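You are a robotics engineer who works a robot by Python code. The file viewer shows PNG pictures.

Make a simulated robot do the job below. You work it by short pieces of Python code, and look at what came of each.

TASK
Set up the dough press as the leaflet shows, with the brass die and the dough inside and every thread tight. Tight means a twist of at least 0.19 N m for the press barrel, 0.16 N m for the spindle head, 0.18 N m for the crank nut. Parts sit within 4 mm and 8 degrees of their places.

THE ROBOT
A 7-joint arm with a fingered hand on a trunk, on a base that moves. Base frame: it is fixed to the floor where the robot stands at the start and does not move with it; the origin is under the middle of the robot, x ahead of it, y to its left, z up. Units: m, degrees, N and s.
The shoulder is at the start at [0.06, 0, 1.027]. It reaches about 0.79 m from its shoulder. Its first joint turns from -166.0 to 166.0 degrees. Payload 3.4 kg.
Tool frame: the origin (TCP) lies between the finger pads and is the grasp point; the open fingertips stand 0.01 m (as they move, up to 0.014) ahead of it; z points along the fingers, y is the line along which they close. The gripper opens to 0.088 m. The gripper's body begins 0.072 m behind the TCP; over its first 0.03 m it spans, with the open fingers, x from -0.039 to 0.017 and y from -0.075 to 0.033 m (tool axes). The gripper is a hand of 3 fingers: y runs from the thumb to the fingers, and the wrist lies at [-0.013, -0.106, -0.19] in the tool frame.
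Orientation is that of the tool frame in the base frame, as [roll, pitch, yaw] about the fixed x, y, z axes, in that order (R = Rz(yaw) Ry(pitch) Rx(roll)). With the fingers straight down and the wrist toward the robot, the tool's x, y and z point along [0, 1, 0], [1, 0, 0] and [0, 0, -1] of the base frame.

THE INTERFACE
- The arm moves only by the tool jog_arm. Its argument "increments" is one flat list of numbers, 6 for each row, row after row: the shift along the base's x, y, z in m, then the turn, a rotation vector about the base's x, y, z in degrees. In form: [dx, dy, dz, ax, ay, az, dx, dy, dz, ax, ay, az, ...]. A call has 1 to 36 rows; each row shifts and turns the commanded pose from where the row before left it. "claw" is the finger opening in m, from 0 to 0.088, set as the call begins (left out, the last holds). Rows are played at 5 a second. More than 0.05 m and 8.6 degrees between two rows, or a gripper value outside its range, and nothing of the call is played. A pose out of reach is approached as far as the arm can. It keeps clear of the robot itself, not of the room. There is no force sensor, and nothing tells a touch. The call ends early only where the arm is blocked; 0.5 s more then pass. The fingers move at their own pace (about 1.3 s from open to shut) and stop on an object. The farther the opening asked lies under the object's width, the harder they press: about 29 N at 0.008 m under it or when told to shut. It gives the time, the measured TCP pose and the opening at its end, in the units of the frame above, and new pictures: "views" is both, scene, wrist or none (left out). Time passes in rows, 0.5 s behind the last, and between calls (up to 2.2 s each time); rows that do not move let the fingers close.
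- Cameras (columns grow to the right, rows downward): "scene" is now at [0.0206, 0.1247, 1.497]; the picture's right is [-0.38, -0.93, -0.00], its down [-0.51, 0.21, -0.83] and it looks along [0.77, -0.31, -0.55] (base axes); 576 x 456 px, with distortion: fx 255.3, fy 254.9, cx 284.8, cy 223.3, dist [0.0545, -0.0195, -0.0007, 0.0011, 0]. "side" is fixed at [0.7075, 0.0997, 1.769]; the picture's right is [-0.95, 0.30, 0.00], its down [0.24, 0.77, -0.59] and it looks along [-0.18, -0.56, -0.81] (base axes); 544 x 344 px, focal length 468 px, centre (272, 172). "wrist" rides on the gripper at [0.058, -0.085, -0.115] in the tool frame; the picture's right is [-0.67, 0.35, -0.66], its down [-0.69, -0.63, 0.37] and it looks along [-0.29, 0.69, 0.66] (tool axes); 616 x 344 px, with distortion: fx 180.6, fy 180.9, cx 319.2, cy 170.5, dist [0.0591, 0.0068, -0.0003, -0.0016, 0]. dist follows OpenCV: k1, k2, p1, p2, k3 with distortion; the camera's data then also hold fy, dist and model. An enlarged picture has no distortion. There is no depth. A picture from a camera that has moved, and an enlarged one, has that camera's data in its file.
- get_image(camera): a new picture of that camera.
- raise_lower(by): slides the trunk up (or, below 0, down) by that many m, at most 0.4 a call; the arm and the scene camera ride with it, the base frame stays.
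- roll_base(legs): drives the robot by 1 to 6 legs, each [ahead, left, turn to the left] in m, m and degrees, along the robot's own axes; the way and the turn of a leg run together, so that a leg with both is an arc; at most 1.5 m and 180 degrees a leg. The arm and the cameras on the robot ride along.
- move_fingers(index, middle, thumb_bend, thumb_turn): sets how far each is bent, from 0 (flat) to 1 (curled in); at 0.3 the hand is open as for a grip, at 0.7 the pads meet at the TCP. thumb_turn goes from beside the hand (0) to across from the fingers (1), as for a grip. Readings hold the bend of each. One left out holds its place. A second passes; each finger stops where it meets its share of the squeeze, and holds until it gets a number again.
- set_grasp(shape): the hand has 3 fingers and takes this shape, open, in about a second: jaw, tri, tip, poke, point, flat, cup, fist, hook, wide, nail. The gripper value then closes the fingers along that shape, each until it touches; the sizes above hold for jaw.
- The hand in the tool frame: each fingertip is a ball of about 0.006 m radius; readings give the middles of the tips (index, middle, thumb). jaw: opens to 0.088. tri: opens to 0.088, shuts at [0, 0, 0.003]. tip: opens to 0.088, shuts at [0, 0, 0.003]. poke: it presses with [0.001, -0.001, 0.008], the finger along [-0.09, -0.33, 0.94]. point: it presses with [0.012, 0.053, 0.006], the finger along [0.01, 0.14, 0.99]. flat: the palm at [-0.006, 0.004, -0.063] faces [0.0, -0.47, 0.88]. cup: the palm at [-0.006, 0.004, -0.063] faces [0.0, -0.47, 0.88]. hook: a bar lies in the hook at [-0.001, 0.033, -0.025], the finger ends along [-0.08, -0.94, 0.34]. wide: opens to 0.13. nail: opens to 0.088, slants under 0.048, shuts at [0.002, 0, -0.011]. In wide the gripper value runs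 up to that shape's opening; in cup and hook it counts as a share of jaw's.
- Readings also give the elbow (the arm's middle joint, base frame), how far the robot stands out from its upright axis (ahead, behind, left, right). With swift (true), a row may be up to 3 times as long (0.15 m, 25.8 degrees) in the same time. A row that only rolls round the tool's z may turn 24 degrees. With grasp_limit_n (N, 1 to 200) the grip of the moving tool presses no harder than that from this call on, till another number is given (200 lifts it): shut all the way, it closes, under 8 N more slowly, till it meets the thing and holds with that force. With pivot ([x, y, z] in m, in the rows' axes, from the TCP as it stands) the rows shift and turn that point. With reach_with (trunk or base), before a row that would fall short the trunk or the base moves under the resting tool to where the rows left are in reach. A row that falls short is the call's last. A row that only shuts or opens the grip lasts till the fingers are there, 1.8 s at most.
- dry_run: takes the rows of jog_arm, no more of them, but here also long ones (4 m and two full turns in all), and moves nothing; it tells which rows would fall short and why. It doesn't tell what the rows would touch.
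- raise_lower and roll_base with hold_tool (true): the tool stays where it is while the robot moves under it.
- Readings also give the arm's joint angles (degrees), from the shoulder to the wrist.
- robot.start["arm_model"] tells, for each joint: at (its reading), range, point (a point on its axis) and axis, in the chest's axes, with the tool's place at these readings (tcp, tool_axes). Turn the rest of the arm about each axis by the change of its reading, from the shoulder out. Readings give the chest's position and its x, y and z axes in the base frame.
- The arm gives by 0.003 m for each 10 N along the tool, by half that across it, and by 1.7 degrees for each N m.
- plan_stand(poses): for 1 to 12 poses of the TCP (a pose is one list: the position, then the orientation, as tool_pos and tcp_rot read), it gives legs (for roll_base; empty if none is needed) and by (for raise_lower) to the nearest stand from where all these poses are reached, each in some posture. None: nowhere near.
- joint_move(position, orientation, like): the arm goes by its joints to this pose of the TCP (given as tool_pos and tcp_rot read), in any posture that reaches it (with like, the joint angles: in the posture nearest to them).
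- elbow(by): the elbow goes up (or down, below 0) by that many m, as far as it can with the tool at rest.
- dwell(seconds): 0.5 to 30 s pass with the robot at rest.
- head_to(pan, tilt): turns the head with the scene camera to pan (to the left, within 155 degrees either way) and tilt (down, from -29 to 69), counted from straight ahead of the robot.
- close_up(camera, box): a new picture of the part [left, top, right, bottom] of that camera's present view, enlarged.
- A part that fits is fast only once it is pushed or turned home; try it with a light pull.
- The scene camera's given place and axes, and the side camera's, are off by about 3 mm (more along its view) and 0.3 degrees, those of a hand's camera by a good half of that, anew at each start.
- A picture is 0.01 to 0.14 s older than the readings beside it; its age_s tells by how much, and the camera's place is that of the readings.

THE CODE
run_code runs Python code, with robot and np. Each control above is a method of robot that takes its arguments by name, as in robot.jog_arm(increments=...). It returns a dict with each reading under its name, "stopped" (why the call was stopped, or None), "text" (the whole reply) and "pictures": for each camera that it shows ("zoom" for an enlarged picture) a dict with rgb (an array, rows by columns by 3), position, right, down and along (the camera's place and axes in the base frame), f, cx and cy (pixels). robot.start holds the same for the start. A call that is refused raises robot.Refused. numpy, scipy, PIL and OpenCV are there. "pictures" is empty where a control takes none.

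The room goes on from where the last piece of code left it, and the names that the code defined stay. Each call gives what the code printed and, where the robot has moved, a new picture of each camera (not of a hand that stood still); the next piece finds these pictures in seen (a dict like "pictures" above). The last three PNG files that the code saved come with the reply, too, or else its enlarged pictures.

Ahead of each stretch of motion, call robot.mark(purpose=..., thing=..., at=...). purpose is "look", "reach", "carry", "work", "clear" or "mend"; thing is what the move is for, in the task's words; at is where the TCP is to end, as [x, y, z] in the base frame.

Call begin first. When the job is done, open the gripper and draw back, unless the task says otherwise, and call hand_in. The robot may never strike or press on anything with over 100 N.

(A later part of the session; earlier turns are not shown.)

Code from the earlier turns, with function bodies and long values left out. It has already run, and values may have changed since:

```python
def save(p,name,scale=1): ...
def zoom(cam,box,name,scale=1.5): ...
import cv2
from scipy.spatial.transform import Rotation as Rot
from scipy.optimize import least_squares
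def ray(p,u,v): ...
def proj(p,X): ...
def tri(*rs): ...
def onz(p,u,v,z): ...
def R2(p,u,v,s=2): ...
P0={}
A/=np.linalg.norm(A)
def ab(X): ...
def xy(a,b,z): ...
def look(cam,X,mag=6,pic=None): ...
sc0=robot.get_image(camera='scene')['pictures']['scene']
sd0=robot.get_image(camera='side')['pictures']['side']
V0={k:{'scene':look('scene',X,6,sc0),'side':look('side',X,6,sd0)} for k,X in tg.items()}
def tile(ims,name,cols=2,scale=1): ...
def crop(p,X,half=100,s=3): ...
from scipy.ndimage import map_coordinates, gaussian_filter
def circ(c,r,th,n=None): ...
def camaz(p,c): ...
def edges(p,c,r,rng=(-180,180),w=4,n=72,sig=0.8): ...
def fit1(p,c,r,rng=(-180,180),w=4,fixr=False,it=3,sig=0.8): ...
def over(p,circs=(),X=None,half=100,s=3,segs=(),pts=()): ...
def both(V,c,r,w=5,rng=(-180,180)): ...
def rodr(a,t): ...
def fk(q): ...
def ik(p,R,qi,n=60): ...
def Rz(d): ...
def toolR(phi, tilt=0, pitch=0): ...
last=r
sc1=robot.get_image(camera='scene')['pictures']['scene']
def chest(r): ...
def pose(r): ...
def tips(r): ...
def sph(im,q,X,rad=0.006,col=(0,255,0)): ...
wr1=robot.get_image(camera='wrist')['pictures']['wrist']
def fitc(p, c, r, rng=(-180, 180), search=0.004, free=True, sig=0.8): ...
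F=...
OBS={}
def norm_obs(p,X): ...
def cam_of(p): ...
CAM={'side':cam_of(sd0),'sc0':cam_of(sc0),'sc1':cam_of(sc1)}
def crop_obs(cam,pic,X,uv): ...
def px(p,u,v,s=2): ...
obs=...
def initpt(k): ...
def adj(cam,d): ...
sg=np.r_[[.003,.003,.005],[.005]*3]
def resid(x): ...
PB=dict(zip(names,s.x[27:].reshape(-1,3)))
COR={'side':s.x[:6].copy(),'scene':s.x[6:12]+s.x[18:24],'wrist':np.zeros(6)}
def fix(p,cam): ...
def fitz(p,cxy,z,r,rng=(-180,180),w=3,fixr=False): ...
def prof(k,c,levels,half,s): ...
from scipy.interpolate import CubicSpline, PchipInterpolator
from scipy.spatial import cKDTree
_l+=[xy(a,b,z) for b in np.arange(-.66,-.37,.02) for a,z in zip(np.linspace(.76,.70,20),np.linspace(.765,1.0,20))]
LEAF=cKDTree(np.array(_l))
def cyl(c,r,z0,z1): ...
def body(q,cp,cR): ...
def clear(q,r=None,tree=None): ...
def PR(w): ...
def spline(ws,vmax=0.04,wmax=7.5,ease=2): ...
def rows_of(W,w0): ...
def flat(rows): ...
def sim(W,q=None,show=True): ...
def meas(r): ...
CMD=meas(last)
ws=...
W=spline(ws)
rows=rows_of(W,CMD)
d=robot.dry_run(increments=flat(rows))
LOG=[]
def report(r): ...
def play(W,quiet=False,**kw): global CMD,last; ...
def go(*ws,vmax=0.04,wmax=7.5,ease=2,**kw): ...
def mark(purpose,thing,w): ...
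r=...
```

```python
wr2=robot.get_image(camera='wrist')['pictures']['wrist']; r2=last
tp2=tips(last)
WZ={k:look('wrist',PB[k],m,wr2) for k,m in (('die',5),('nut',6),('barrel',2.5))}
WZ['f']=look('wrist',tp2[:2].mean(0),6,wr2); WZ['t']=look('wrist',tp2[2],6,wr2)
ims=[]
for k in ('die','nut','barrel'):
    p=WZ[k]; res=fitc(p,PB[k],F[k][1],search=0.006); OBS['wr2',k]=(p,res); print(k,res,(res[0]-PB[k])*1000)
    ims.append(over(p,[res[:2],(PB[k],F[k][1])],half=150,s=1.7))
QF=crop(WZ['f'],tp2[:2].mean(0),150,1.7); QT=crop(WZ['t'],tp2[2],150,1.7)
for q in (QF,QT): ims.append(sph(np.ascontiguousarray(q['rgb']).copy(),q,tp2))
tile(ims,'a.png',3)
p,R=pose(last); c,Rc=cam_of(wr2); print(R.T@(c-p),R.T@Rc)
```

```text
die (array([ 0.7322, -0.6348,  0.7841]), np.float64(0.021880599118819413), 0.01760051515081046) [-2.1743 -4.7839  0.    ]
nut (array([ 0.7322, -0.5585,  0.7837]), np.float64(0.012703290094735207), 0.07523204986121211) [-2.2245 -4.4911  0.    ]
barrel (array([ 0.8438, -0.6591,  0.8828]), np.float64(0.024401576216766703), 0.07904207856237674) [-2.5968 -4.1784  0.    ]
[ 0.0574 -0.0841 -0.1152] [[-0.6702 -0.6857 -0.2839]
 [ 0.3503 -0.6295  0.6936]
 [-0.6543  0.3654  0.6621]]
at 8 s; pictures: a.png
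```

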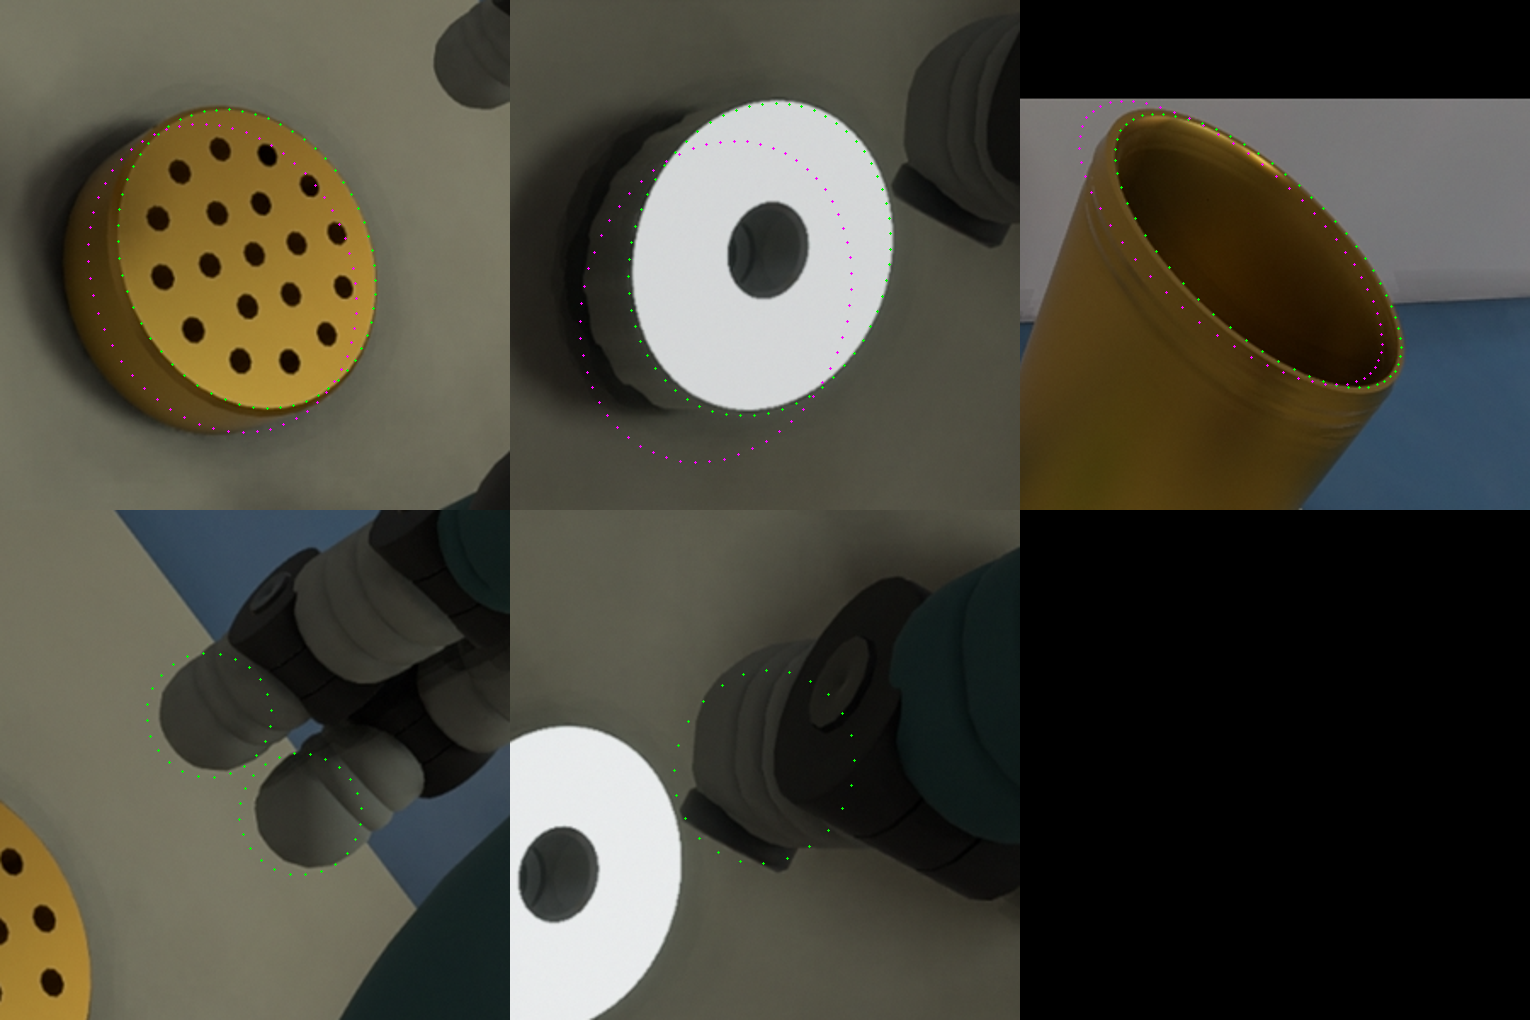

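```python
def mount(r,pic):
    p,R=pose(r); c,Rc=cam_of(pic); return R.T@(c-p),R.T@Rc
r1=[x for x in [robot.start]][0]
print(mount(robot.start,robot.start['pictures']['wrist'])[0],mount(r2,wr2)[0])
MNT=mount(r2,wr2)
CAM['wr2']=cam_of(wr2)
for k in ('die','nut','barrel'):
    p,res=OBS['wr2',k]; obs.append(('wr2',k,norm_obs(p,res[0]),0.0002))
def qo(q,u,v): return np.array([(u-q['cx'])/q['f'],(v-q['cy'])/q['f']])
ft2=np.array(r2['fingertips'])
tobs=[(ft2[0],qo(QF,216,203),.0003),(ft2[1],qo(QF,311,301),.0003),(ft2[2],qo(QT,282,240),.0008)]
print(proj(QF,tp2[:2]),proj(QT,tp2[2]))
```

```text
[ 0.0572 -0.0842 -0.1176] [ 0.0574 -0.0841 -0.1152]
[[209.0988 205.4007]
 [300.4277 304.0555]] [[255.346  255.1403]]
at 8 s; pictures: none, as the robot has not moved
```

```python
M0=np.array([.058,-.085,-.115])
sc2=robot.get_image(camera='scene')['pictures']['scene']
for p in (sc0,sc1,sc2): print(p['position'],p['right'],p['down'],p['along'])
for p in (robot.start['pictures']['wrist'],wr1,wr2):
    c,Rc=cam_of(p); R=Rc@MNT[1].T; t=c-R@M0; print(p['position'],'tool by cam',t,ab(t),Rot.from_matrix(R).as_euler('xyz',degrees=True))
print(CMD)
a=look('scene',PB['star'],6,sc2); print(fitc(a,P0['star'],.0221),OBS['sc1','star'][1])
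```

```text
[0.0206 0.1247 1.497 ] [-0.3763 -0.9265 -0.0004] [-0.5109  0.2079 -0.8342] [ 0.7729 -0.3137 -0.5515]
[ 0.2752 -0.0609  1.497 ] [-0.6351 -0.7724 -0.0004] [-0.4256  0.3504 -0.8343] [ 0.6446 -0.5297 -0.5513]
[ 0.2773 -0.0614  1.497 ] [-0.6349 -0.7726  0.0003] [-0.427   0.3506 -0.8335] [ 0.6439 -0.5293 -0.5525]
[ 0.028  -0.2753  1.1331] tool by cam [ 0.1134 -0.3333  1.0184] [ 0.2081 -0.284   1.0184] [179.8498   0.0694  90.0649]
[ 0.1634 -0.4442  1.1328] tool by cam [ 0.2276 -0.5253  1.0183] [ 0.3747 -0.4328  1.0183] [179.7095   0.075   72.5811]
[ 0.8109 -0.5186  0.9602] tool by cam [ 0.7421 -0.5957  0.8456] [ 0.8866 -0.3456  0.8456] [179.8   0.1  -7.5]
[  0.886  -0.345   0.845 -80.      0.      0.   ]
(array([ 0.7956, -0.3004,  0.7794]), np.float64(0.022098026290953268), 0.04901858150078639) (array([ 0.7956, -0.3004,  0.7794]), np.float64(0.022209751414998126), 0.08040632185730978)
at 8 s; pictures: 080_zoom.png
```

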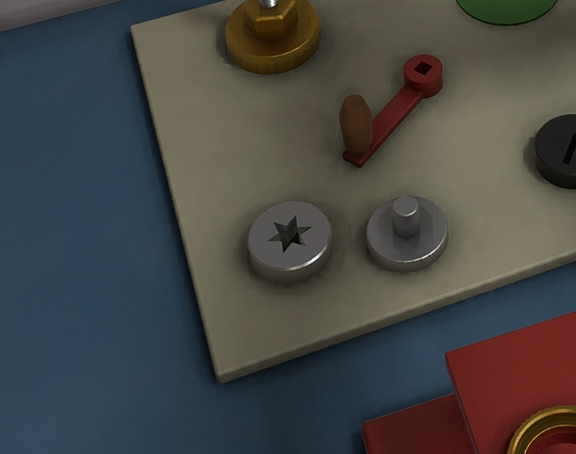

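```python
_R1=Rot.from_euler('xyz',[179.9,-0.1,72.8],degrees=True).as_matrix()
MR=Rot.from_matrix([mount(robot.start,robot.start['pictures']['wrist'])[1],_R1.T@cam_of(wr1)[1],MNT[1]]).mean().as_matrix()
def tool_by(pic):
    c,Rc=cam_of(pic); R=Rc@MR.T; return c-R@M0,R
t1,R1_=tool_by(wr1); tp1=np.array(robot.start['fingertips'])@R1_.T+t1
KIND={'side':'side','sc0':'scene','sc1':'scene','wr2':'wrist'}
FIXED={'index':tp1[0],'thumb':tp1[2]}
sgw=np.r_[[.0018,.0018,.003],[.003]*3]
def bundle(verbose=True):
    global PB,COR
    names=sorted({o[1] for o in obs}-set(FIXED))
    X0=np.array([PB[k] if k in PB else initpt(k) for k in names])
    def resid(x):
        D={'side':x[:6],'scene':x[6:12],'wrist':x[12:18]}
        cams={n:adj(CAM[n],D[KIND[n]]) for n in KIND}
        P=dict(zip(names,x[18:].reshape(-1,3))); P.update(FIXED)
        out=[x[:6]/sg,x[6:12]/sg,x[12:18]/sgw]
        for n,k,o,s in obs:
            c=cams[n][1].T@(P[k]-cams[n][0]); out.append((c[:2]/c[2]-o)*c[2]/s)
        wc=adj((M0,MR),D['wrist'])
        for X,o,s in tobs:
            c=wc[1].T@(X-wc[0]); out.append((c[:2]/c[2]-o)*c[2]/s)
        zs=[P[k][2] for k in('die','star','black')]; out.append(np.diff(zs)/.0002); out.append([(P['mNL'][2]-P['mFL'][2])/.0007]); out.append(np.diff([P[k][2] for k in('tFL','tFR','tNL','tNR')])/.0007)
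        return np.concatenate(out)
    s=least_squares(resid,np.r_[COR['side'],COR['scene'],COR['wrist'],X0.ravel()],loss='soft_l1',x_scale=.001)
    cov=np.sqrt(np.diag(np.linalg.inv(s.jac.T@s.jac)))
    PB.update(dict(zip(names,s.x[18:].reshape(-1,3)))); COR={'side':s.x[:6].copy(),'scene':s.x[6:12].copy(),'wrist':s.x[12:18].copy()}
    if verbose:
        print(s.x[:18].reshape(-1,6)*1000, np.sqrt(np.mean(s.fun**2)))
        for i,k in enumerate(names): print(k,ab(PB[k]),(cov[18+3*i:21+3*i]*1000).round(1))
        print([(o[0],o[1],s.fun[18+2*i:20+2*i].round(1)) for i,o in enumerate(obs) if np.abs(s.fun[18+2*i:20+2*i]).max()>1.2], s.fun[18+2*len(obs):].round(1))
bundle()
```

```text
[[-0.1555 -2.4841  1.139   1.3522  0.9213  5.4569]
 [-1.9148 -0.3277  4.234   3.0872  3.5316  0.4094]
 [-0.4585 -0.172  -2.1458 -0.4752 -0.7938  1.1097]] 0.44478098560437407
barrel [ 1.0037 -0.3746  0.8836] [0.7 1.  1.1]
black [ 0.8498 -0.2206  0.7846] [0.6 1.  1. ]
crank [ 0.939  -0.1573  0.7845] [0.7 1.1 1.2]
die [ 0.8896 -0.3842  0.7847] [0.6 0.9 1. ]
green [ 1.0001 -0.2357  0.7718] [0.8 1.1 1.2]
mFL [1.0593 0.0031 0.7698] [1.2 1.4 1.6]
mNL [0.7894 0.0038 0.7698] [0.9 1.3 1.5]
nut [ 0.8668 -0.3113  0.7846] [0.6 0.9 0.9]
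ring [ 0.6386 -0.1276  0.8458] [0.6 0.9 1. ]
star [ 0.8499 -0.0506  0.7847] [0.7 1.  1. ]
tFL [ 0.715  -0.0969  0.836 ] [0.9 1.1 1.2]
tFR [ 0.712 -0.164  0.836] [0.9 1.1 1.1]
tNL [ 0.5645 -0.0905  0.8364] [0.8 1.  1.1]
tNR [ 0.5618 -0.157   0.8367] [0.8 1.  1.2]
[('sc0', 'black', array([ 0.6, -1.5])), ('sc1', 'ring', array([0.7, 1.7]))] [ 1.   0.2 -0.7 -0.1 -0.3 -0.3 -0.2 -0.3 -0.   0.1  0.5  0.5]
at 8 s; pictures: none, as the robot has not moved
```

```python
for phi in (-80,-72,-65):
    W=spline([CMD,[.8906,-.3838,.812,phi,0,0],[.8906,-.3838,.7835,phi,0,0]],vmax=.02)
    print(phi,robot.dry_run(increments=flat(rows_of(W,CMD)))['text'][:300]); q=sim(W,show=False); sim(W[-1:],q[-2]); print(min(clear(x)[0] for x in q))
```

```text
-80 every row is in reach
fingertips at the last pose, as now bent (base frame): [[0.735, -0.673, 0.781], [0.721, -0.671, 0.781], [0.74, -0.595, 0.781]]
[  0.891  -0.384   0.784 -80.      0.      0.   ] [ 20.  79.   6.  30. -45.  59.  80.] 0.0 [ 0.033 11.   ] [ 0.57 -0.19  1.04]
0.031087849003751937
-72 every row is in reach
fingertips at the last pose, as now bent (base frame): [[0.741, -0.672, 0.781], [0.727, -0.672, 0.781], [0.735, -0.594, 0.781]]
[  0.891  -0.384   0.784 -72.      0.      0.   ] [ 22.  73.   6.  42. -47.  50.  77.] 0.0 [ 0.024 11.   ] [ 0.56 -0.19  1.07]
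0.022667636523676933
-65 every row is in reach
fingertips at the last pose, as now bent (base frame): [[0.745, -0.671, 0.781], [0.731, -0.673, 0.781], [0.73, -0.595, 0.781]]
[  0.891  -0.384   0.784 -65.      0.      0.   ] [ 24.  70.   7.  48. -48.  43.  73.] 0.0 [ 0.014 12.   ] [ 0.56 -0.2   1.09]
0.013637008624920455
at 8 s; pictures: scene, wrist, side
```

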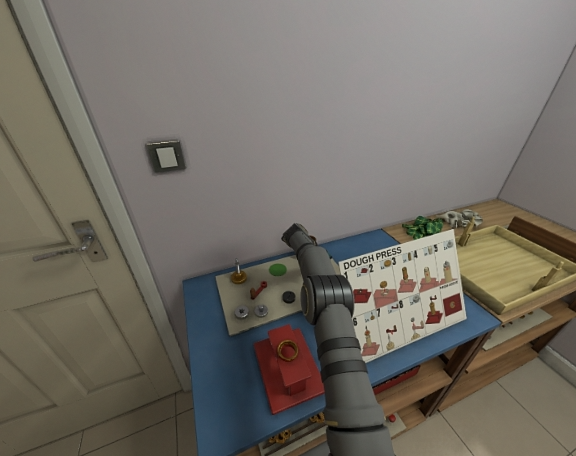

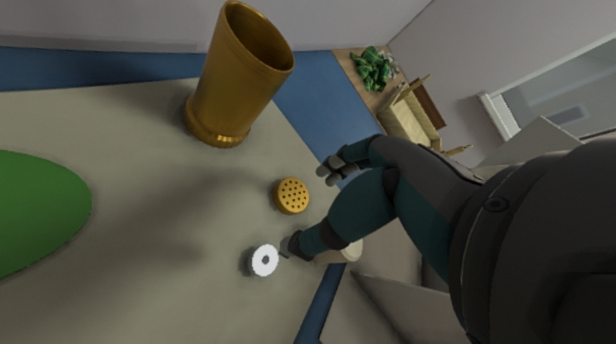

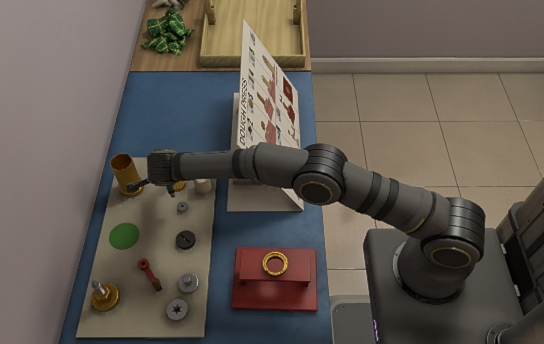

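```python
def wpic(): return robot.get_image(camera='wrist')['pictures']['wrist']
def true_pose(pic=None):
    p,R=tool_by(pic or wpic()); M=toolR(0).T@R; e=Rot.from_matrix(M).as_euler('ZYX',degrees=True)
    return np.r_[ab(p),-e[0],e[1],e[2]]
def lookf(cam,X,mag=6,pic=None): return fix(look(cam,X,mag,pic),cam)
mark('reach','brass die',[.8903,-.3833,.7835])
r=go([.8903,-.3833,.812,-78,0,0],[.8903,-.3833,.7835,-78,0,0],vmax=.02)
w=wpic(); print('true',true_pose(w)); p,R=tool_by(w)
z=lookf('wrist',PB['die'],3,w); res=fitc(z,PB['die'],.0219,rng=(-180,180)); print(res,ab(res[0]),'in tool',R.T@(res[0]-p))
tp=np.array(r['fingertips'])@R.T+p
q=crop(z,PB['die'],(220,160),2.5); im=over(z,[res[:2]],X=PB['die'],half=(220,160),s=2.5); tile([sph(im,q,tp)],'a.png',1)
```

```text
t 9.3 stopped None 
 meas [  0.8924  -0.383    0.7842 -77.9434  -0.2     -0.1   ] 
 err mm/deg [ 2.1   0.26  0.7   0.06 -0.2  -0.1 ] 
 width 0.067 bend [0.4, 0.4, 0.39, 0.99] tips [[0.0049, 0.0395, 0.0029], [-0.0091, 0.0395, 0.0034], [-0.0004, -0.0381, 0.0032]] 
 q [ 20.5  78.3   5.5  31.3 -44.5  57.2  78.4] elbow [ 0.569 -0.188  1.046] leaflet gap [ 0.031 11.   ] chest z 1.0264
true [  0.8911  -0.384    0.7866 -77.9467  -0.0189  -0.148 ]
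(array([ 0.7332, -0.634 ,  0.7847]), np.float64(0.02220290574389282), 0.05750143286246956) [ 0.8896 -0.3849  0.7847] in tool [-0.0017  0.0005  0.0019]
at 9 s; pictures: scene, wrist, side, a.png
```

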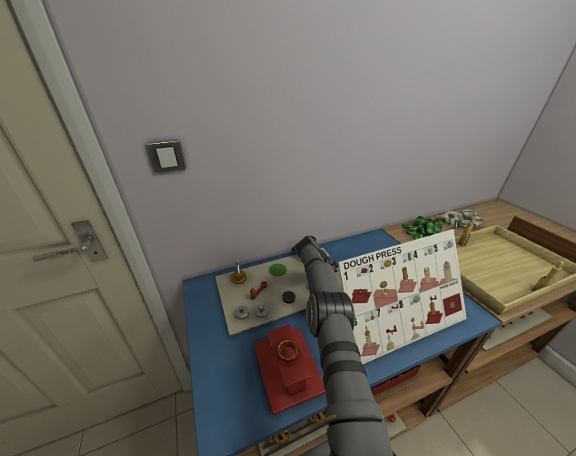

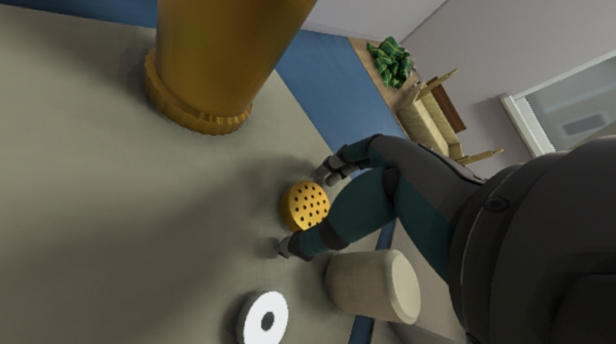

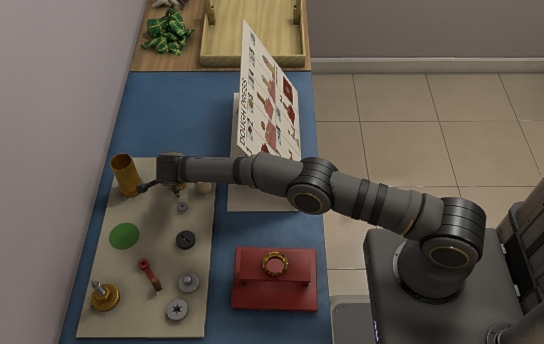

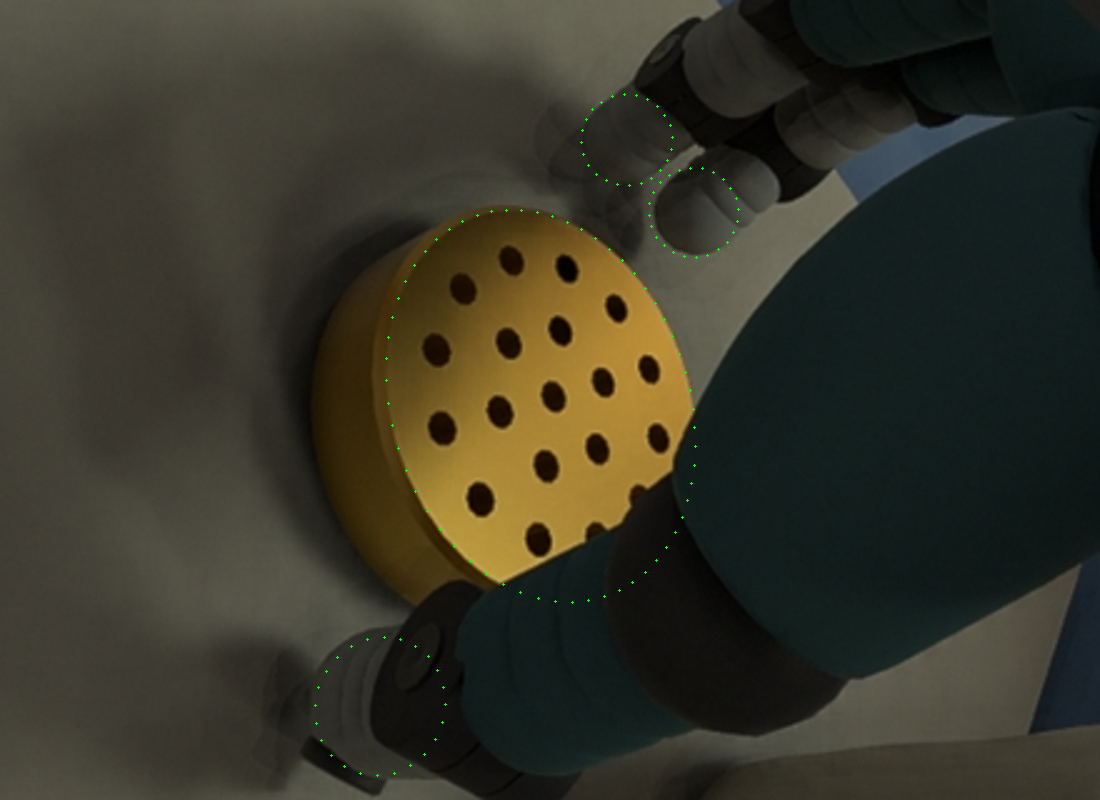

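```python
from scipy import ndimage as ndi
def holes(p,c,rmax=0.019,thr=0.55):
    im=np.asarray(p['rgb'],float); g=gaussian_filter(im[...,0],0.7); 
    sc=p['f']/((c-p['position'])@p['along']); bg=ndi.grey_closing(g,size=(int(sc*.005)|1,)*2); m=(g<thr*bg)
    lab,n=ndi.label(m); out=[]
    for i in range(1,n+1):
        yy,xx=np.nonzero(lab==i); a=len(yy)/sc**2*1e6
        u,v=xx.mean()+.5,yy.mean()+.5; X=onz(p,u,v,c[2])
        if 2<a<12 and np.linalg.norm((X-c)[:2])<rmax and bg[int(v),int(u)]>40: out.append((u,v,a))
    return np.array(out)
za=fix(WZ['die'],'wrist'); zb=z; zs=fix(V0['die']['side'],'side')
Hs=[holes(p,PB['die']) for p in (za,zb,zs)]; print([len(h) for h in Hs])
XA=np.array([onz(za,u,v,PB['die'][2]) for u,v,a in Hs[0]])
def match(p,H):
    X=np.array([onz(p,u,v,PB['die'][2]) for u,v,a in H]); d=np.linalg.norm(X[:,None]-XA[None],axis=2); return {int(j):H[i] for i,j in enumerate(d.argmin(1)) if d[i,j]<.003}
mb=match(zb,Hs[1]); ms=match(zs,Hs[2])
T=[tri(ray(za,*Hs[0][j][:2]),ray(zb,*mb[j][:2])) for j in mb]; print(np.array([t[0][2] for t in T]),np.mean([t[1] for t in T]))
T=[tri(ray(za,*Hs[0][j][:2]),ray(zs,*ms[j][:2])) for j in ms]; print(np.array([t[0][2] for t in T]),np.mean([t[1] for t in T]))
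print(np.sort(np.linalg.norm(XA-XA.mean(0),axis=1)),ab(XA.mean(0)))
XS=np.array([onz(zs,u,v,PB['die'][2]) for u,v,a in Hs[2]]);print(np.sort(np.linalg.norm(XS-XS.mean(0),axis=1)),ab(XS.mean(0)))
XB=np.array([onz(zb,*mb[j][:2],PB['die'][2]) for j in mb]); XAb=XA[list(mb)]; print(XB.std(0)/XAb.std(0),ab((XB-XAb).mean(0)))
```

```text
[19, 17, 19]
[0.7871 0.7867 0.7852 0.7867 0.7868 0.786  0.785  0.7872 0.7866 0.7866
 0.7857 0.7848 0.7869 0.7867 0.786  0.7856 0.7858] 0.0001560561943573786
[0.7842 0.784  0.7843 0.784  0.7838 0.7843 0.7838 0.7841 0.784  0.784
 0.7841 0.7839 0.784  0.784  0.7841 0.7841 0.7841 0.7839 0.7841] 0.00011839860535695459
[0.     0.008  0.008  0.008  0.008  0.008  0.008  0.0159 0.016  0.016
 0.016  0.016  0.016  0.016  0.016  0.016  0.016  0.016  0.016 ] [ 0.8896 -0.3843  0.7847]
[0.     0.0079 0.0079 0.0079 0.008  0.008  0.008  0.0159 0.016  0.016
 0.016  0.016  0.016  0.016  0.016  0.016  0.016  0.016  0.0161] [ 0.8893 -0.3841  0.7847]
code26:22: RuntimeWarning: invalid value encountered in divide
  XB=np.array([onz(zb,*mb[j][:2],PB['die'][2]) for j in mb]); XAb=XA[list(mb)]; print(XB.std(0)/XAb.std(0),ab((XB-XAb).mean(0)))
[1.0133 1.0128    nan] [-0.0001 -0.0005  0.    ]
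at 9 s; pictures: none, as the robot has not moved
```

```python
def pnp(p,X,U):
    # rigid correction of camera pose so that known points X hit pixels U; returns world shift and rotation of the points
    c0=X.mean(0)
    f=lambda x:(proj(p,(X-c0)@Rot.from_rotvec(x[3:]).as_matrix().T+c0+x[:3])-U).ravel()
    s=least_squares(f,np.zeros(6),x_scale=.001,loss='soft_l1',f_scale=.3); return ab(s.x[:3])*1000,np.degrees(ab(s.x[3:])),np.sqrt(np.mean(s.fun**2))
w=wpic(); print(true_pose(w),w['age_s'],z['position'],fix(w,'wrist')['position'])
z2=lookf('wrist',PB['die'],4,w); H=holes(z2,PB['die']); m=match(z2,H)
print(len(m),pnp(z2,XA[list(m)],np.array([m[j][:2] for j in m])))
print(pnp(zb,XA[list(mb)],np.array([mb[j][:2] for j in mb])))
im=np.ascontiguousarray(z2['rgb']).copy()
for u,v,a in H: cv2.circle(im,(int(u),int(v)),1,(0,255,0),-1)
tile([im],'a.png',1,1.5)
```

```text
[  0.8911  -0.384    0.7866 -77.9467  -0.0189  -0.148 ] 0.047 [ 0.8019 -0.5528  0.9026] [ 0.8019 -0.5528  0.9026]
17 (array([0.4459, 0.8555, 1.5884]), array([ 0.0418, -0.0836,  0.0552]), np.float64(0.1201049170165708))
(array([0.4526, 0.8386, 1.561 ]), array([ 0.0569, -0.0043, -0.0485]), np.float64(0.10246201992342102))
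at 9 s; pictures: a.png
```

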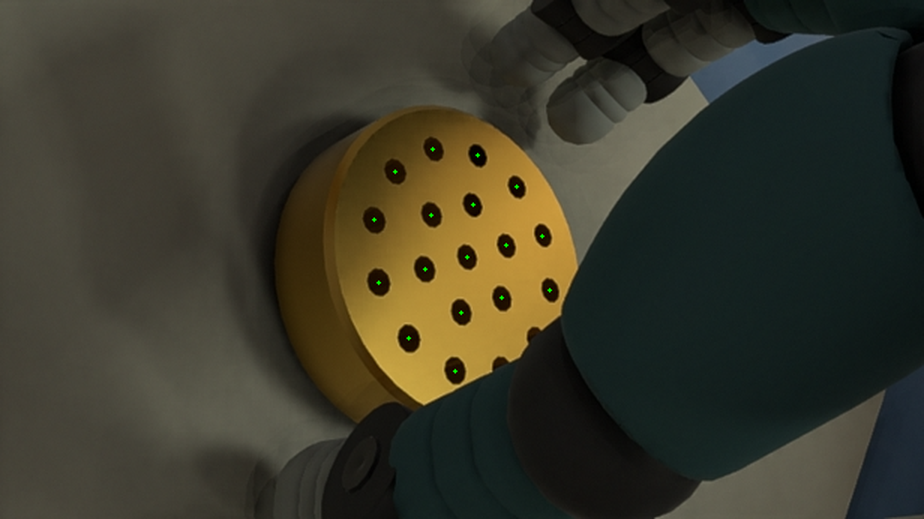

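```python
w_=CMD.copy(); w_[2]-=0.0012
r=play([w_,w_,w_],claw=0.0,grasp_limit_n=15)
w=wpic(); print(true_pose(w))
z2=lookf('wrist',PB['die'],4,w); H=holes(z2,PB['die']); m=match(z2,H)
print(len(m),pnp(z2,XA[list(m)],np.array([m[j][:2] for j in m])))
save(z2,'a.png',1.6)
```

```text
t 10.5 stopped None 
 meas [  0.8923  -0.3836   0.7828 -78.0434  -0.2     -0.1   ] 
 err mm/deg [ 1.97 -0.3   0.5  -0.04 -0.2  -0.1 ] 
 width 0.0434 bend [0.53, 0.53, 0.47, 0.99] tips [[0.005, 0.0241, 0.0033], [-0.0091, 0.0235, 0.004], [0.0003, -0.0312, 0.0029]] 
 q [ 20.4  78.7   5.4  30.8 -44.5  57.2  78.4] elbow [ 0.566 -0.185  1.041] leaflet gap [ 0.032 11.   ] chest z 1.0264
[  0.8912  -0.3835   0.7852 -77.9666  -0.09    -0.1547]
16 (array([0.1605, 2.0711, 1.9091]), array([ 0.0379, -0.0143,  0.024 ]), np.float64(0.10899901468250028))
at 11 s; pictures: scene, wrist, side, a.png
```

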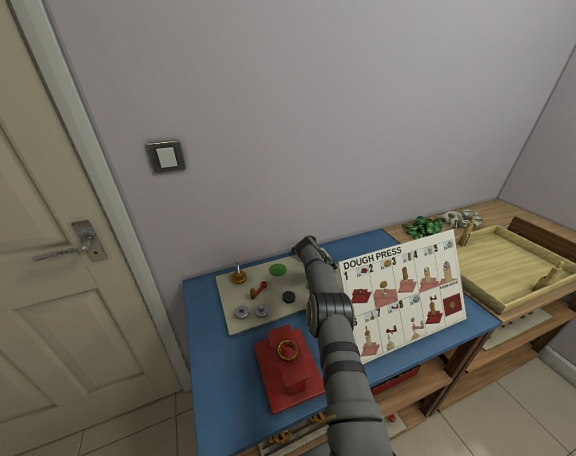

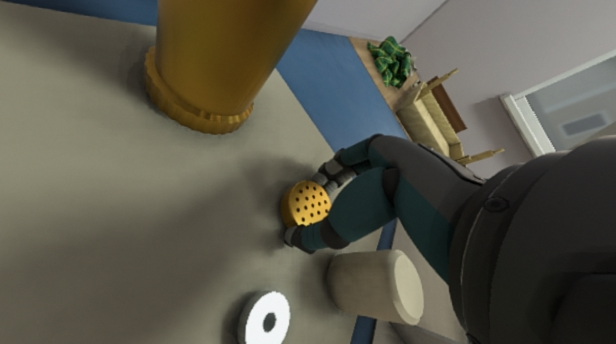

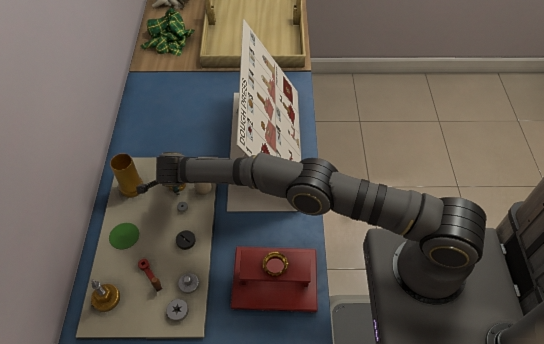

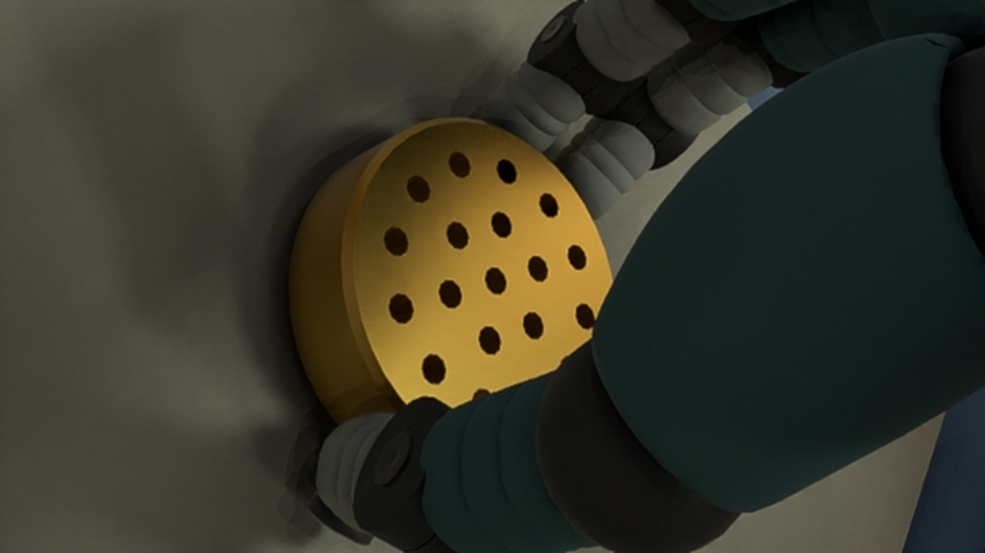

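```python
def vis(q,X,nb=22):
    cp,cR=chest(last); C,rad=body(q,cp,cR); C=C[:nb+2];rad=rad[:nb+2]; out=[]
    for o in (sc2['position'],sd0['position']):
        d=(o-X)/np.linalg.norm(o-X); t=np.maximum((C-X)@d,0); dist=np.linalg.norm(C-X-np.outer(t,d),axis=1)-rad; out.append((round(float(dist.min()),3),int(dist.argmin())))
    return out
RG=ab(PB['ring'])
for phi in (-120,-90,-60,-30,0,30,60,90):
    W=spline([CMD,[.885,-.37,.83,-78,0,0],[.80,-.22,.90,(phi-78*2)/3,0,0],[RG[0],RG[1],.88,phi,0,0]])
    q=sim(W,show=False); print(phi,q[-1].round(0),vis(q[-1],PB['ring']),round(min(clear(x)[0] for x in q[3:]),3), robot.dry_run(increments=flat(rows_of(W,CMD)))['text'].split('\n')[0][:150])
```

```text
-120 [ -5.  19.   6. 115. -30.  75. 147.] [(-0.003, 4), (-0.017, 21)] 0.091 every row is in reach
-90 [ -6.  10.   9. 128. -43.  62. 133.] [(-0.002, 6), (-0.031, 18)] 0.089 every row is in reach
-60 [ -2.   0.  11. 140. -57.  43. 117.] [(-0.012, 7), (0.007, 21)] 0.087 every row is in reach
-30 [  6.  -9.  10. 147. -69.  20.  97.] [(-0.012, 18), (0.022, 22)] 0.085 would fall short: row 13 (row 13: joint 4 at its end (1 is at the shoulder); short by 0.007 m and 1.0 degrees; the last pose is in reach with the trun
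0 [-29. -12. -39. 147. -17.   3.   5.] [(-0.003, 22), (0.04, 23)] 0.079 would fall short: row 15, 16 (row 15: joint 4 at its end (1 is at the shoulder); short by 0.007 m and 2.0 degrees; the last pose is in reach with the 
30 [114.  28.  97. 143.   4.  16. -56.] [(0.015, 22), (0.038, 23)] 0.075 every row is in reach
60 [101.  56.  89. 130. -31.  41. -55.] [(0.039, 23), (0.041, 23)] 0.07 every row is in reach
90 [ 89.  68.  88. 117. -34.  64. -76.] [(0.046, 23), (0.041, 23)] 0.062 every row is in reach
at 11 s; pictures: scene, wrist, side
```

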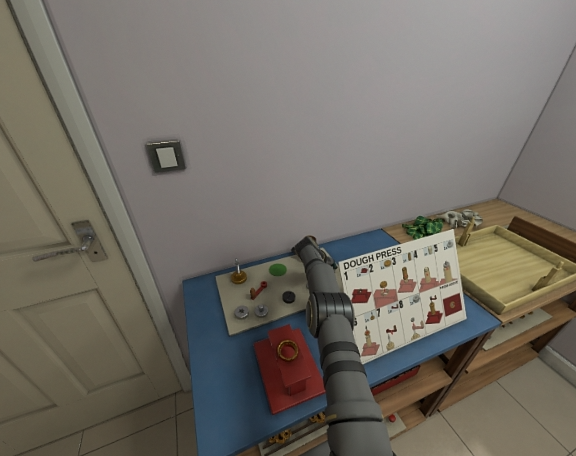

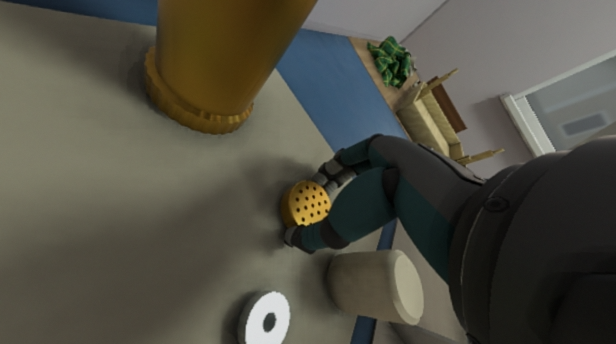

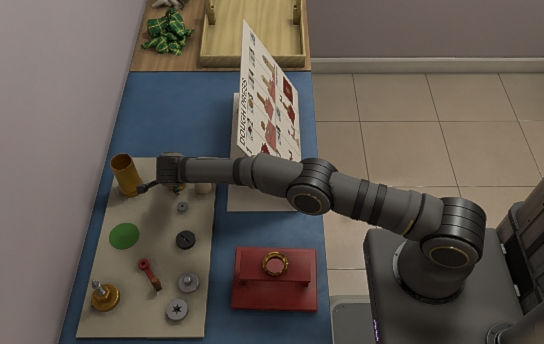

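```python
mark('carry','brass die',[RG[0],RG[1],.854])
ws=[[.889,-.380,.815,-78,0,0],[.865,-.29,.865,-78,0,0],[.76,-.17,.895,-78,0,0],[RG[0]+.001,RG[1]-.002,.885,-78,0,0]]
W=spline([CMD,*ws],ease=3); q=sim(W,show=False); print(len(W),min(clear(x)[0] for x in q))
r=play(W)
w=wpic(); print(true_pose(w))
zr=lookf('wrist',PB['ring']+[0,0,.02],2.5,w); save(zr,'a.png',2)
```

```text
14 0.03034546061422016
t 14.5 stopped None 
 meas [  0.6405  -0.1294   0.8856 -78.0434  -0.1     -0.1   ] 
 err mm/deg [ 0.97  0.23  0.6  -0.04 -0.1  -0.1 ] 
 width 0.0378 bend [0.55, 0.55, 0.52, 1.0] tips [[0.005, 0.0235, 0.0027], [-0.0098, 0.0233, 0.0036], [0.0, -0.0291, 0.0028]] 
 q [ -4.    5.9  10.3 131.9 -48.3  55.7 125.4] elbow [ 0.382 -0.09   1.284] leaflet gap [ 0.117 25.   ] chest z 1.0267
[  0.6393  -0.1289   0.8869 -77.9667  -0.0796  -0.1664]
at 15 s; pictures: scene, wrist, side, a.png
```

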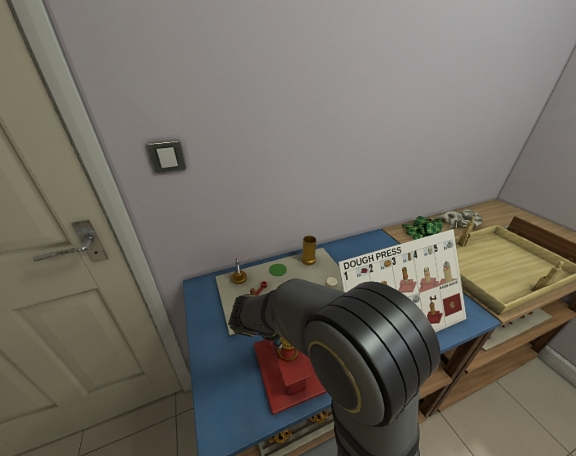

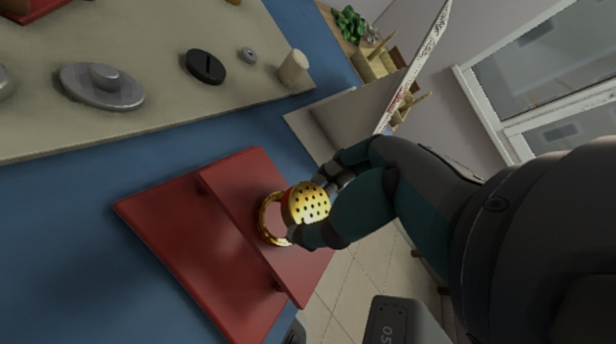

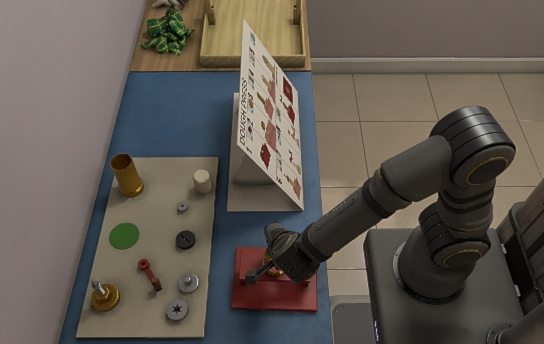

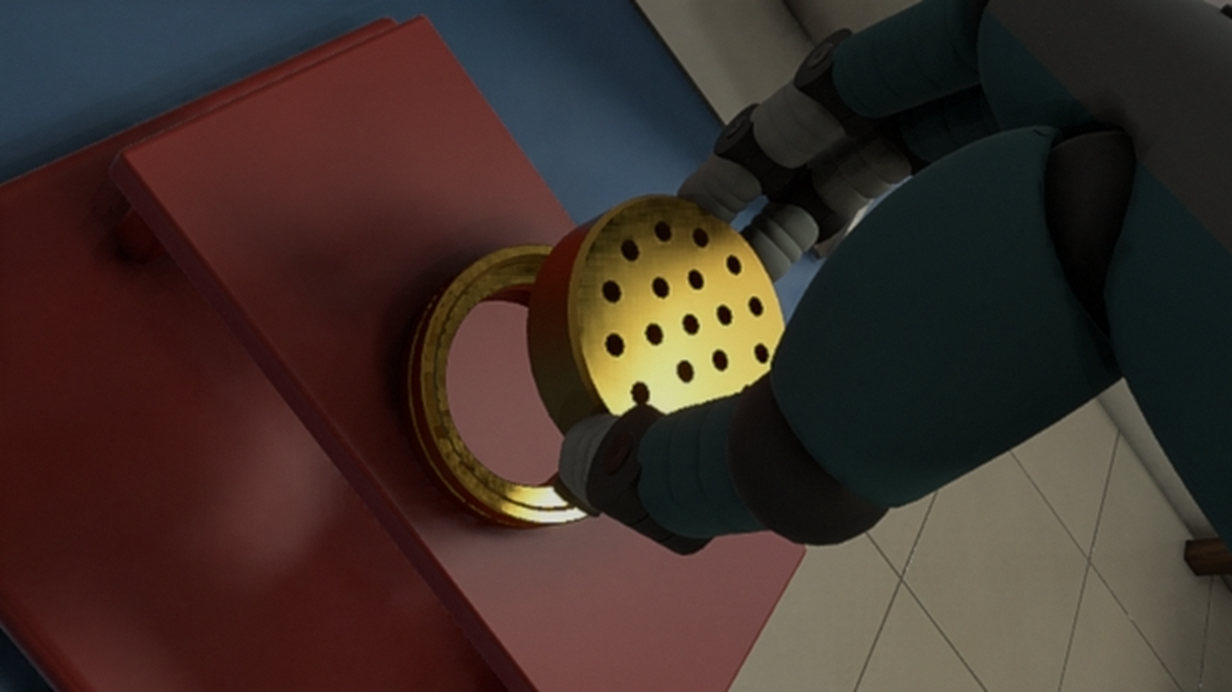

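```python
def die_pose(z,c,X0=XA):
    # X0: hole pattern; guess = pattern moved to c; refine by ICP + PnP
    H=holes(z,c); Xg=X0-X0.mean(0)+c
    best=None
    for ang in np.arange(-30,30,2):
        Xr=(X0-X0.mean(0))@Rz(ang).T
        Xh=np.array([onz(z,u,v,c[2]) for u,v,a in H])
        for k in range(len(Xh)):
            if np.linalg.norm(Xh[k]-c)>.006: continue
            d=np.linalg.norm(Xh[:,None]-(Xr+Xh[k])[None],axis=2); sc=np.minimum(d.min(1),.002).sum()
            if best is None or sc<best[0]: best=(sc,Xr,Xh[k],d)
    _,Xr,cc,d=best; ok=d.min(1)<.0015; X=Xr[d.argmin(1)[ok]]; U=H[ok,:2]
    f=lambda x:(proj(z,X@Rot.from_rotvec(x[3:]).as_matrix().T+cc+x[:3])-U).ravel()
    s=least_squares(f,np.zeros(6),x_scale=.001,loss='soft_l1',f_scale=.3)
    return cc+s.x[:3],Rot.from_rotvec(s.x[3:]).apply([0,0,1.]),int(ok.sum()),np.sqrt(np.mean(s.fun**2))
p,R=tool_by(w); cg=p+R@np.array([-.001,-.002,-.001])
zd=lookf('wrist',cg,4,w); dc,dn,n,e=die_pose(zd,cg); print('die',ab(dc),ab(dn),n,e,'tool',R.T@(dc-p))
zq=lookf('wrist',PB['ring'],5,w)
sc=robot.get_image(camera='scene')['pictures']['scene']; zs=lookf('scene',PB['ring']+[0,0,.02],6,sc)
c=PB['ring']; L=[(c,.0263),(c,.0243),(c-[0,0,.0053],.01967),(dc,.022,dn),(dc-dn*.014,.0222,dn)]
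tile([over(zq,L,X=c,half=(190,170),s=2),over(zs,L,X=c+[0,0,.02],half=(126,113),s=3)],'a.png')
T4=[PB[k] for k in('tFL','tFR','tNR','tNL')]
zz=lookf('wrist',PB['ring'],1.8,w); tile([over(zz,[],X=c,half=(300,170),s=2.5,pts=T4+[PB['nut'],PB['black']])],'b.png',1)
```

```text
die [ 0.6377 -0.1273  0.8881] [-0.0041  0.0011  1.    ] 15 0.12975393308440972 tool [-0.0011 -0.0019 -0.0012]
at 15 s; pictures: a.png, b.png
```

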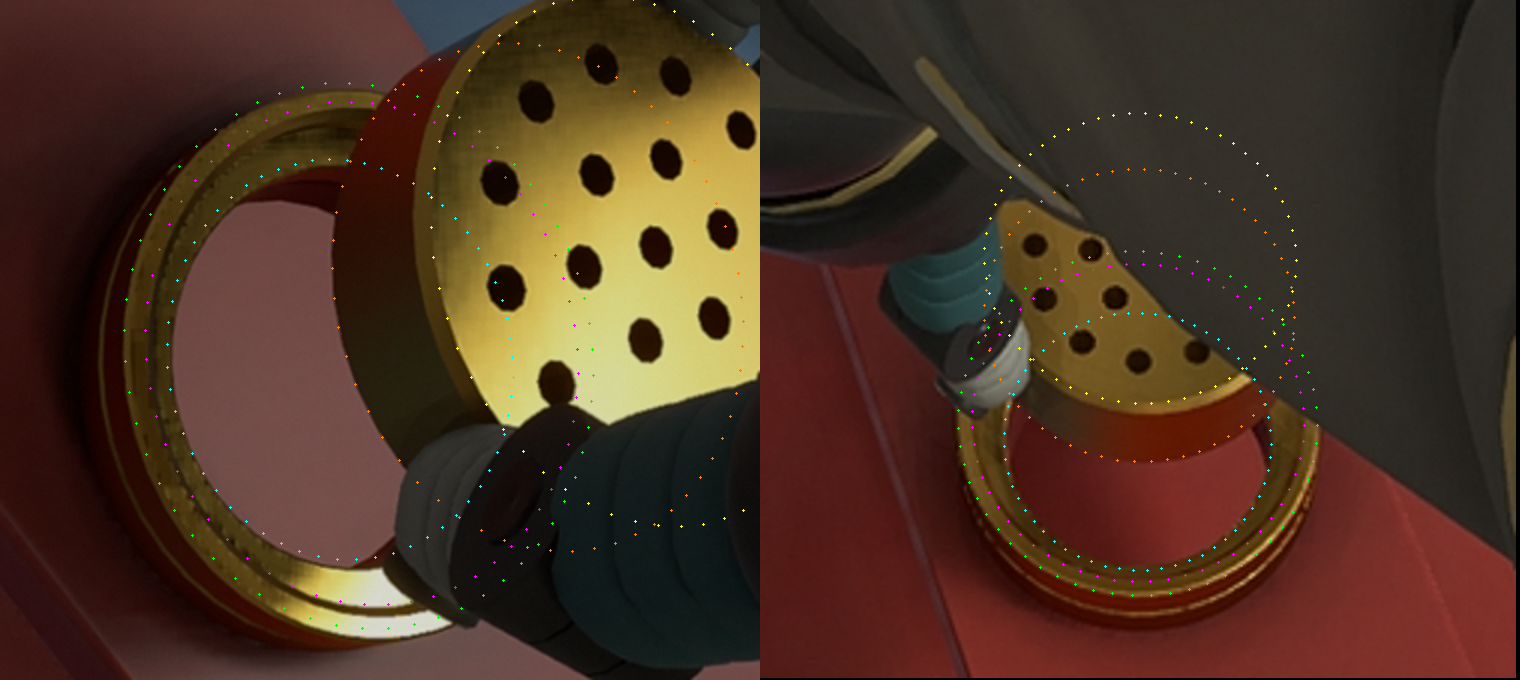

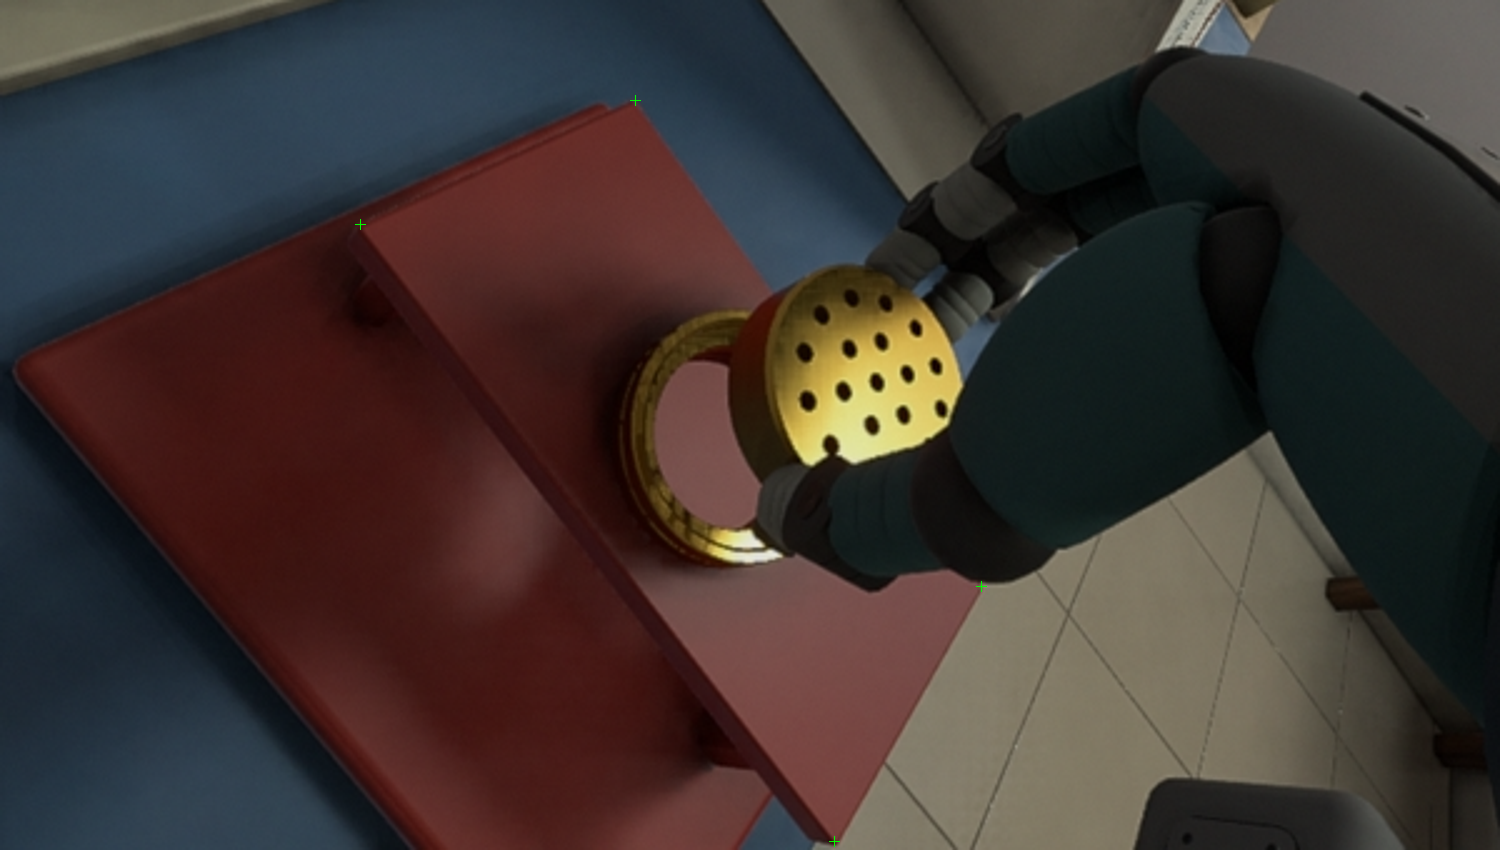

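```python
res=fit1(zq,PB['ring']-.0008*A,.0263,rng=(-100,60),w=3,fixr=True); print(ab(res[0]),res[2])
w_=CMD.copy(); w_[2]-=0.032
r=go(w_,vmax=.008,ease=2)
w=wpic(); print(true_pose(w)); p,R=tool_by(w); cg=p+R@np.array([-.001,-.002,-.001])
zd=lookf('wrist',cg,4,w); dc,dn,n,e=die_pose(zd,cg); print('die',ab(dc),ab(dn),n,e,'tool',R.T@(dc-p))
sc=robot.get_image(camera='scene')['pictures']['scene']; zs=lookf('scene',PB['ring'],6,sc)
c=PB['ring']; L=[(c,.0263),(dc,.022,dn)]
tile([over(zd,L,X=c,half=(190,170),s=2),over(zs,L,X=c,half=(126,113),s=3)],'a.png')
```

```text
[ 0.638  -0.127   0.8458] 0.04651526136239398
t 16.4 stopped None 
 meas [  0.6406  -0.1292   0.8556 -78.1434   0.      -0.2   ] 
 err mm/deg [ 1.    0.45  2.6  -0.14  0.   -0.2 ] 
 width 0.0375 bend [0.56, 0.56, 0.52, 1.0] tips [[0.0051, 0.0224, 0.0036], [-0.0098, 0.0219, 0.0024], [-0.0005, -0.0305, 0.0033]] 
 q [ -4.7  11.7   9.6 132.5 -52.8  52.4 131.9] elbow [ 0.406 -0.089  1.274] leaflet gap [ 0.117 25.   ] chest z 1.0268
[  0.641   -0.1307   0.8572 -78.0774  -0.0611  -0.3536]
die [ 0.6394 -0.1281  0.8585] [0.0163 0.0115 0.9998] 15 0.11571253451479609 tool [-0.0011 -0.0029 -0.0014]
at 16 s; pictures: scene, wrist, side, a.png
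```

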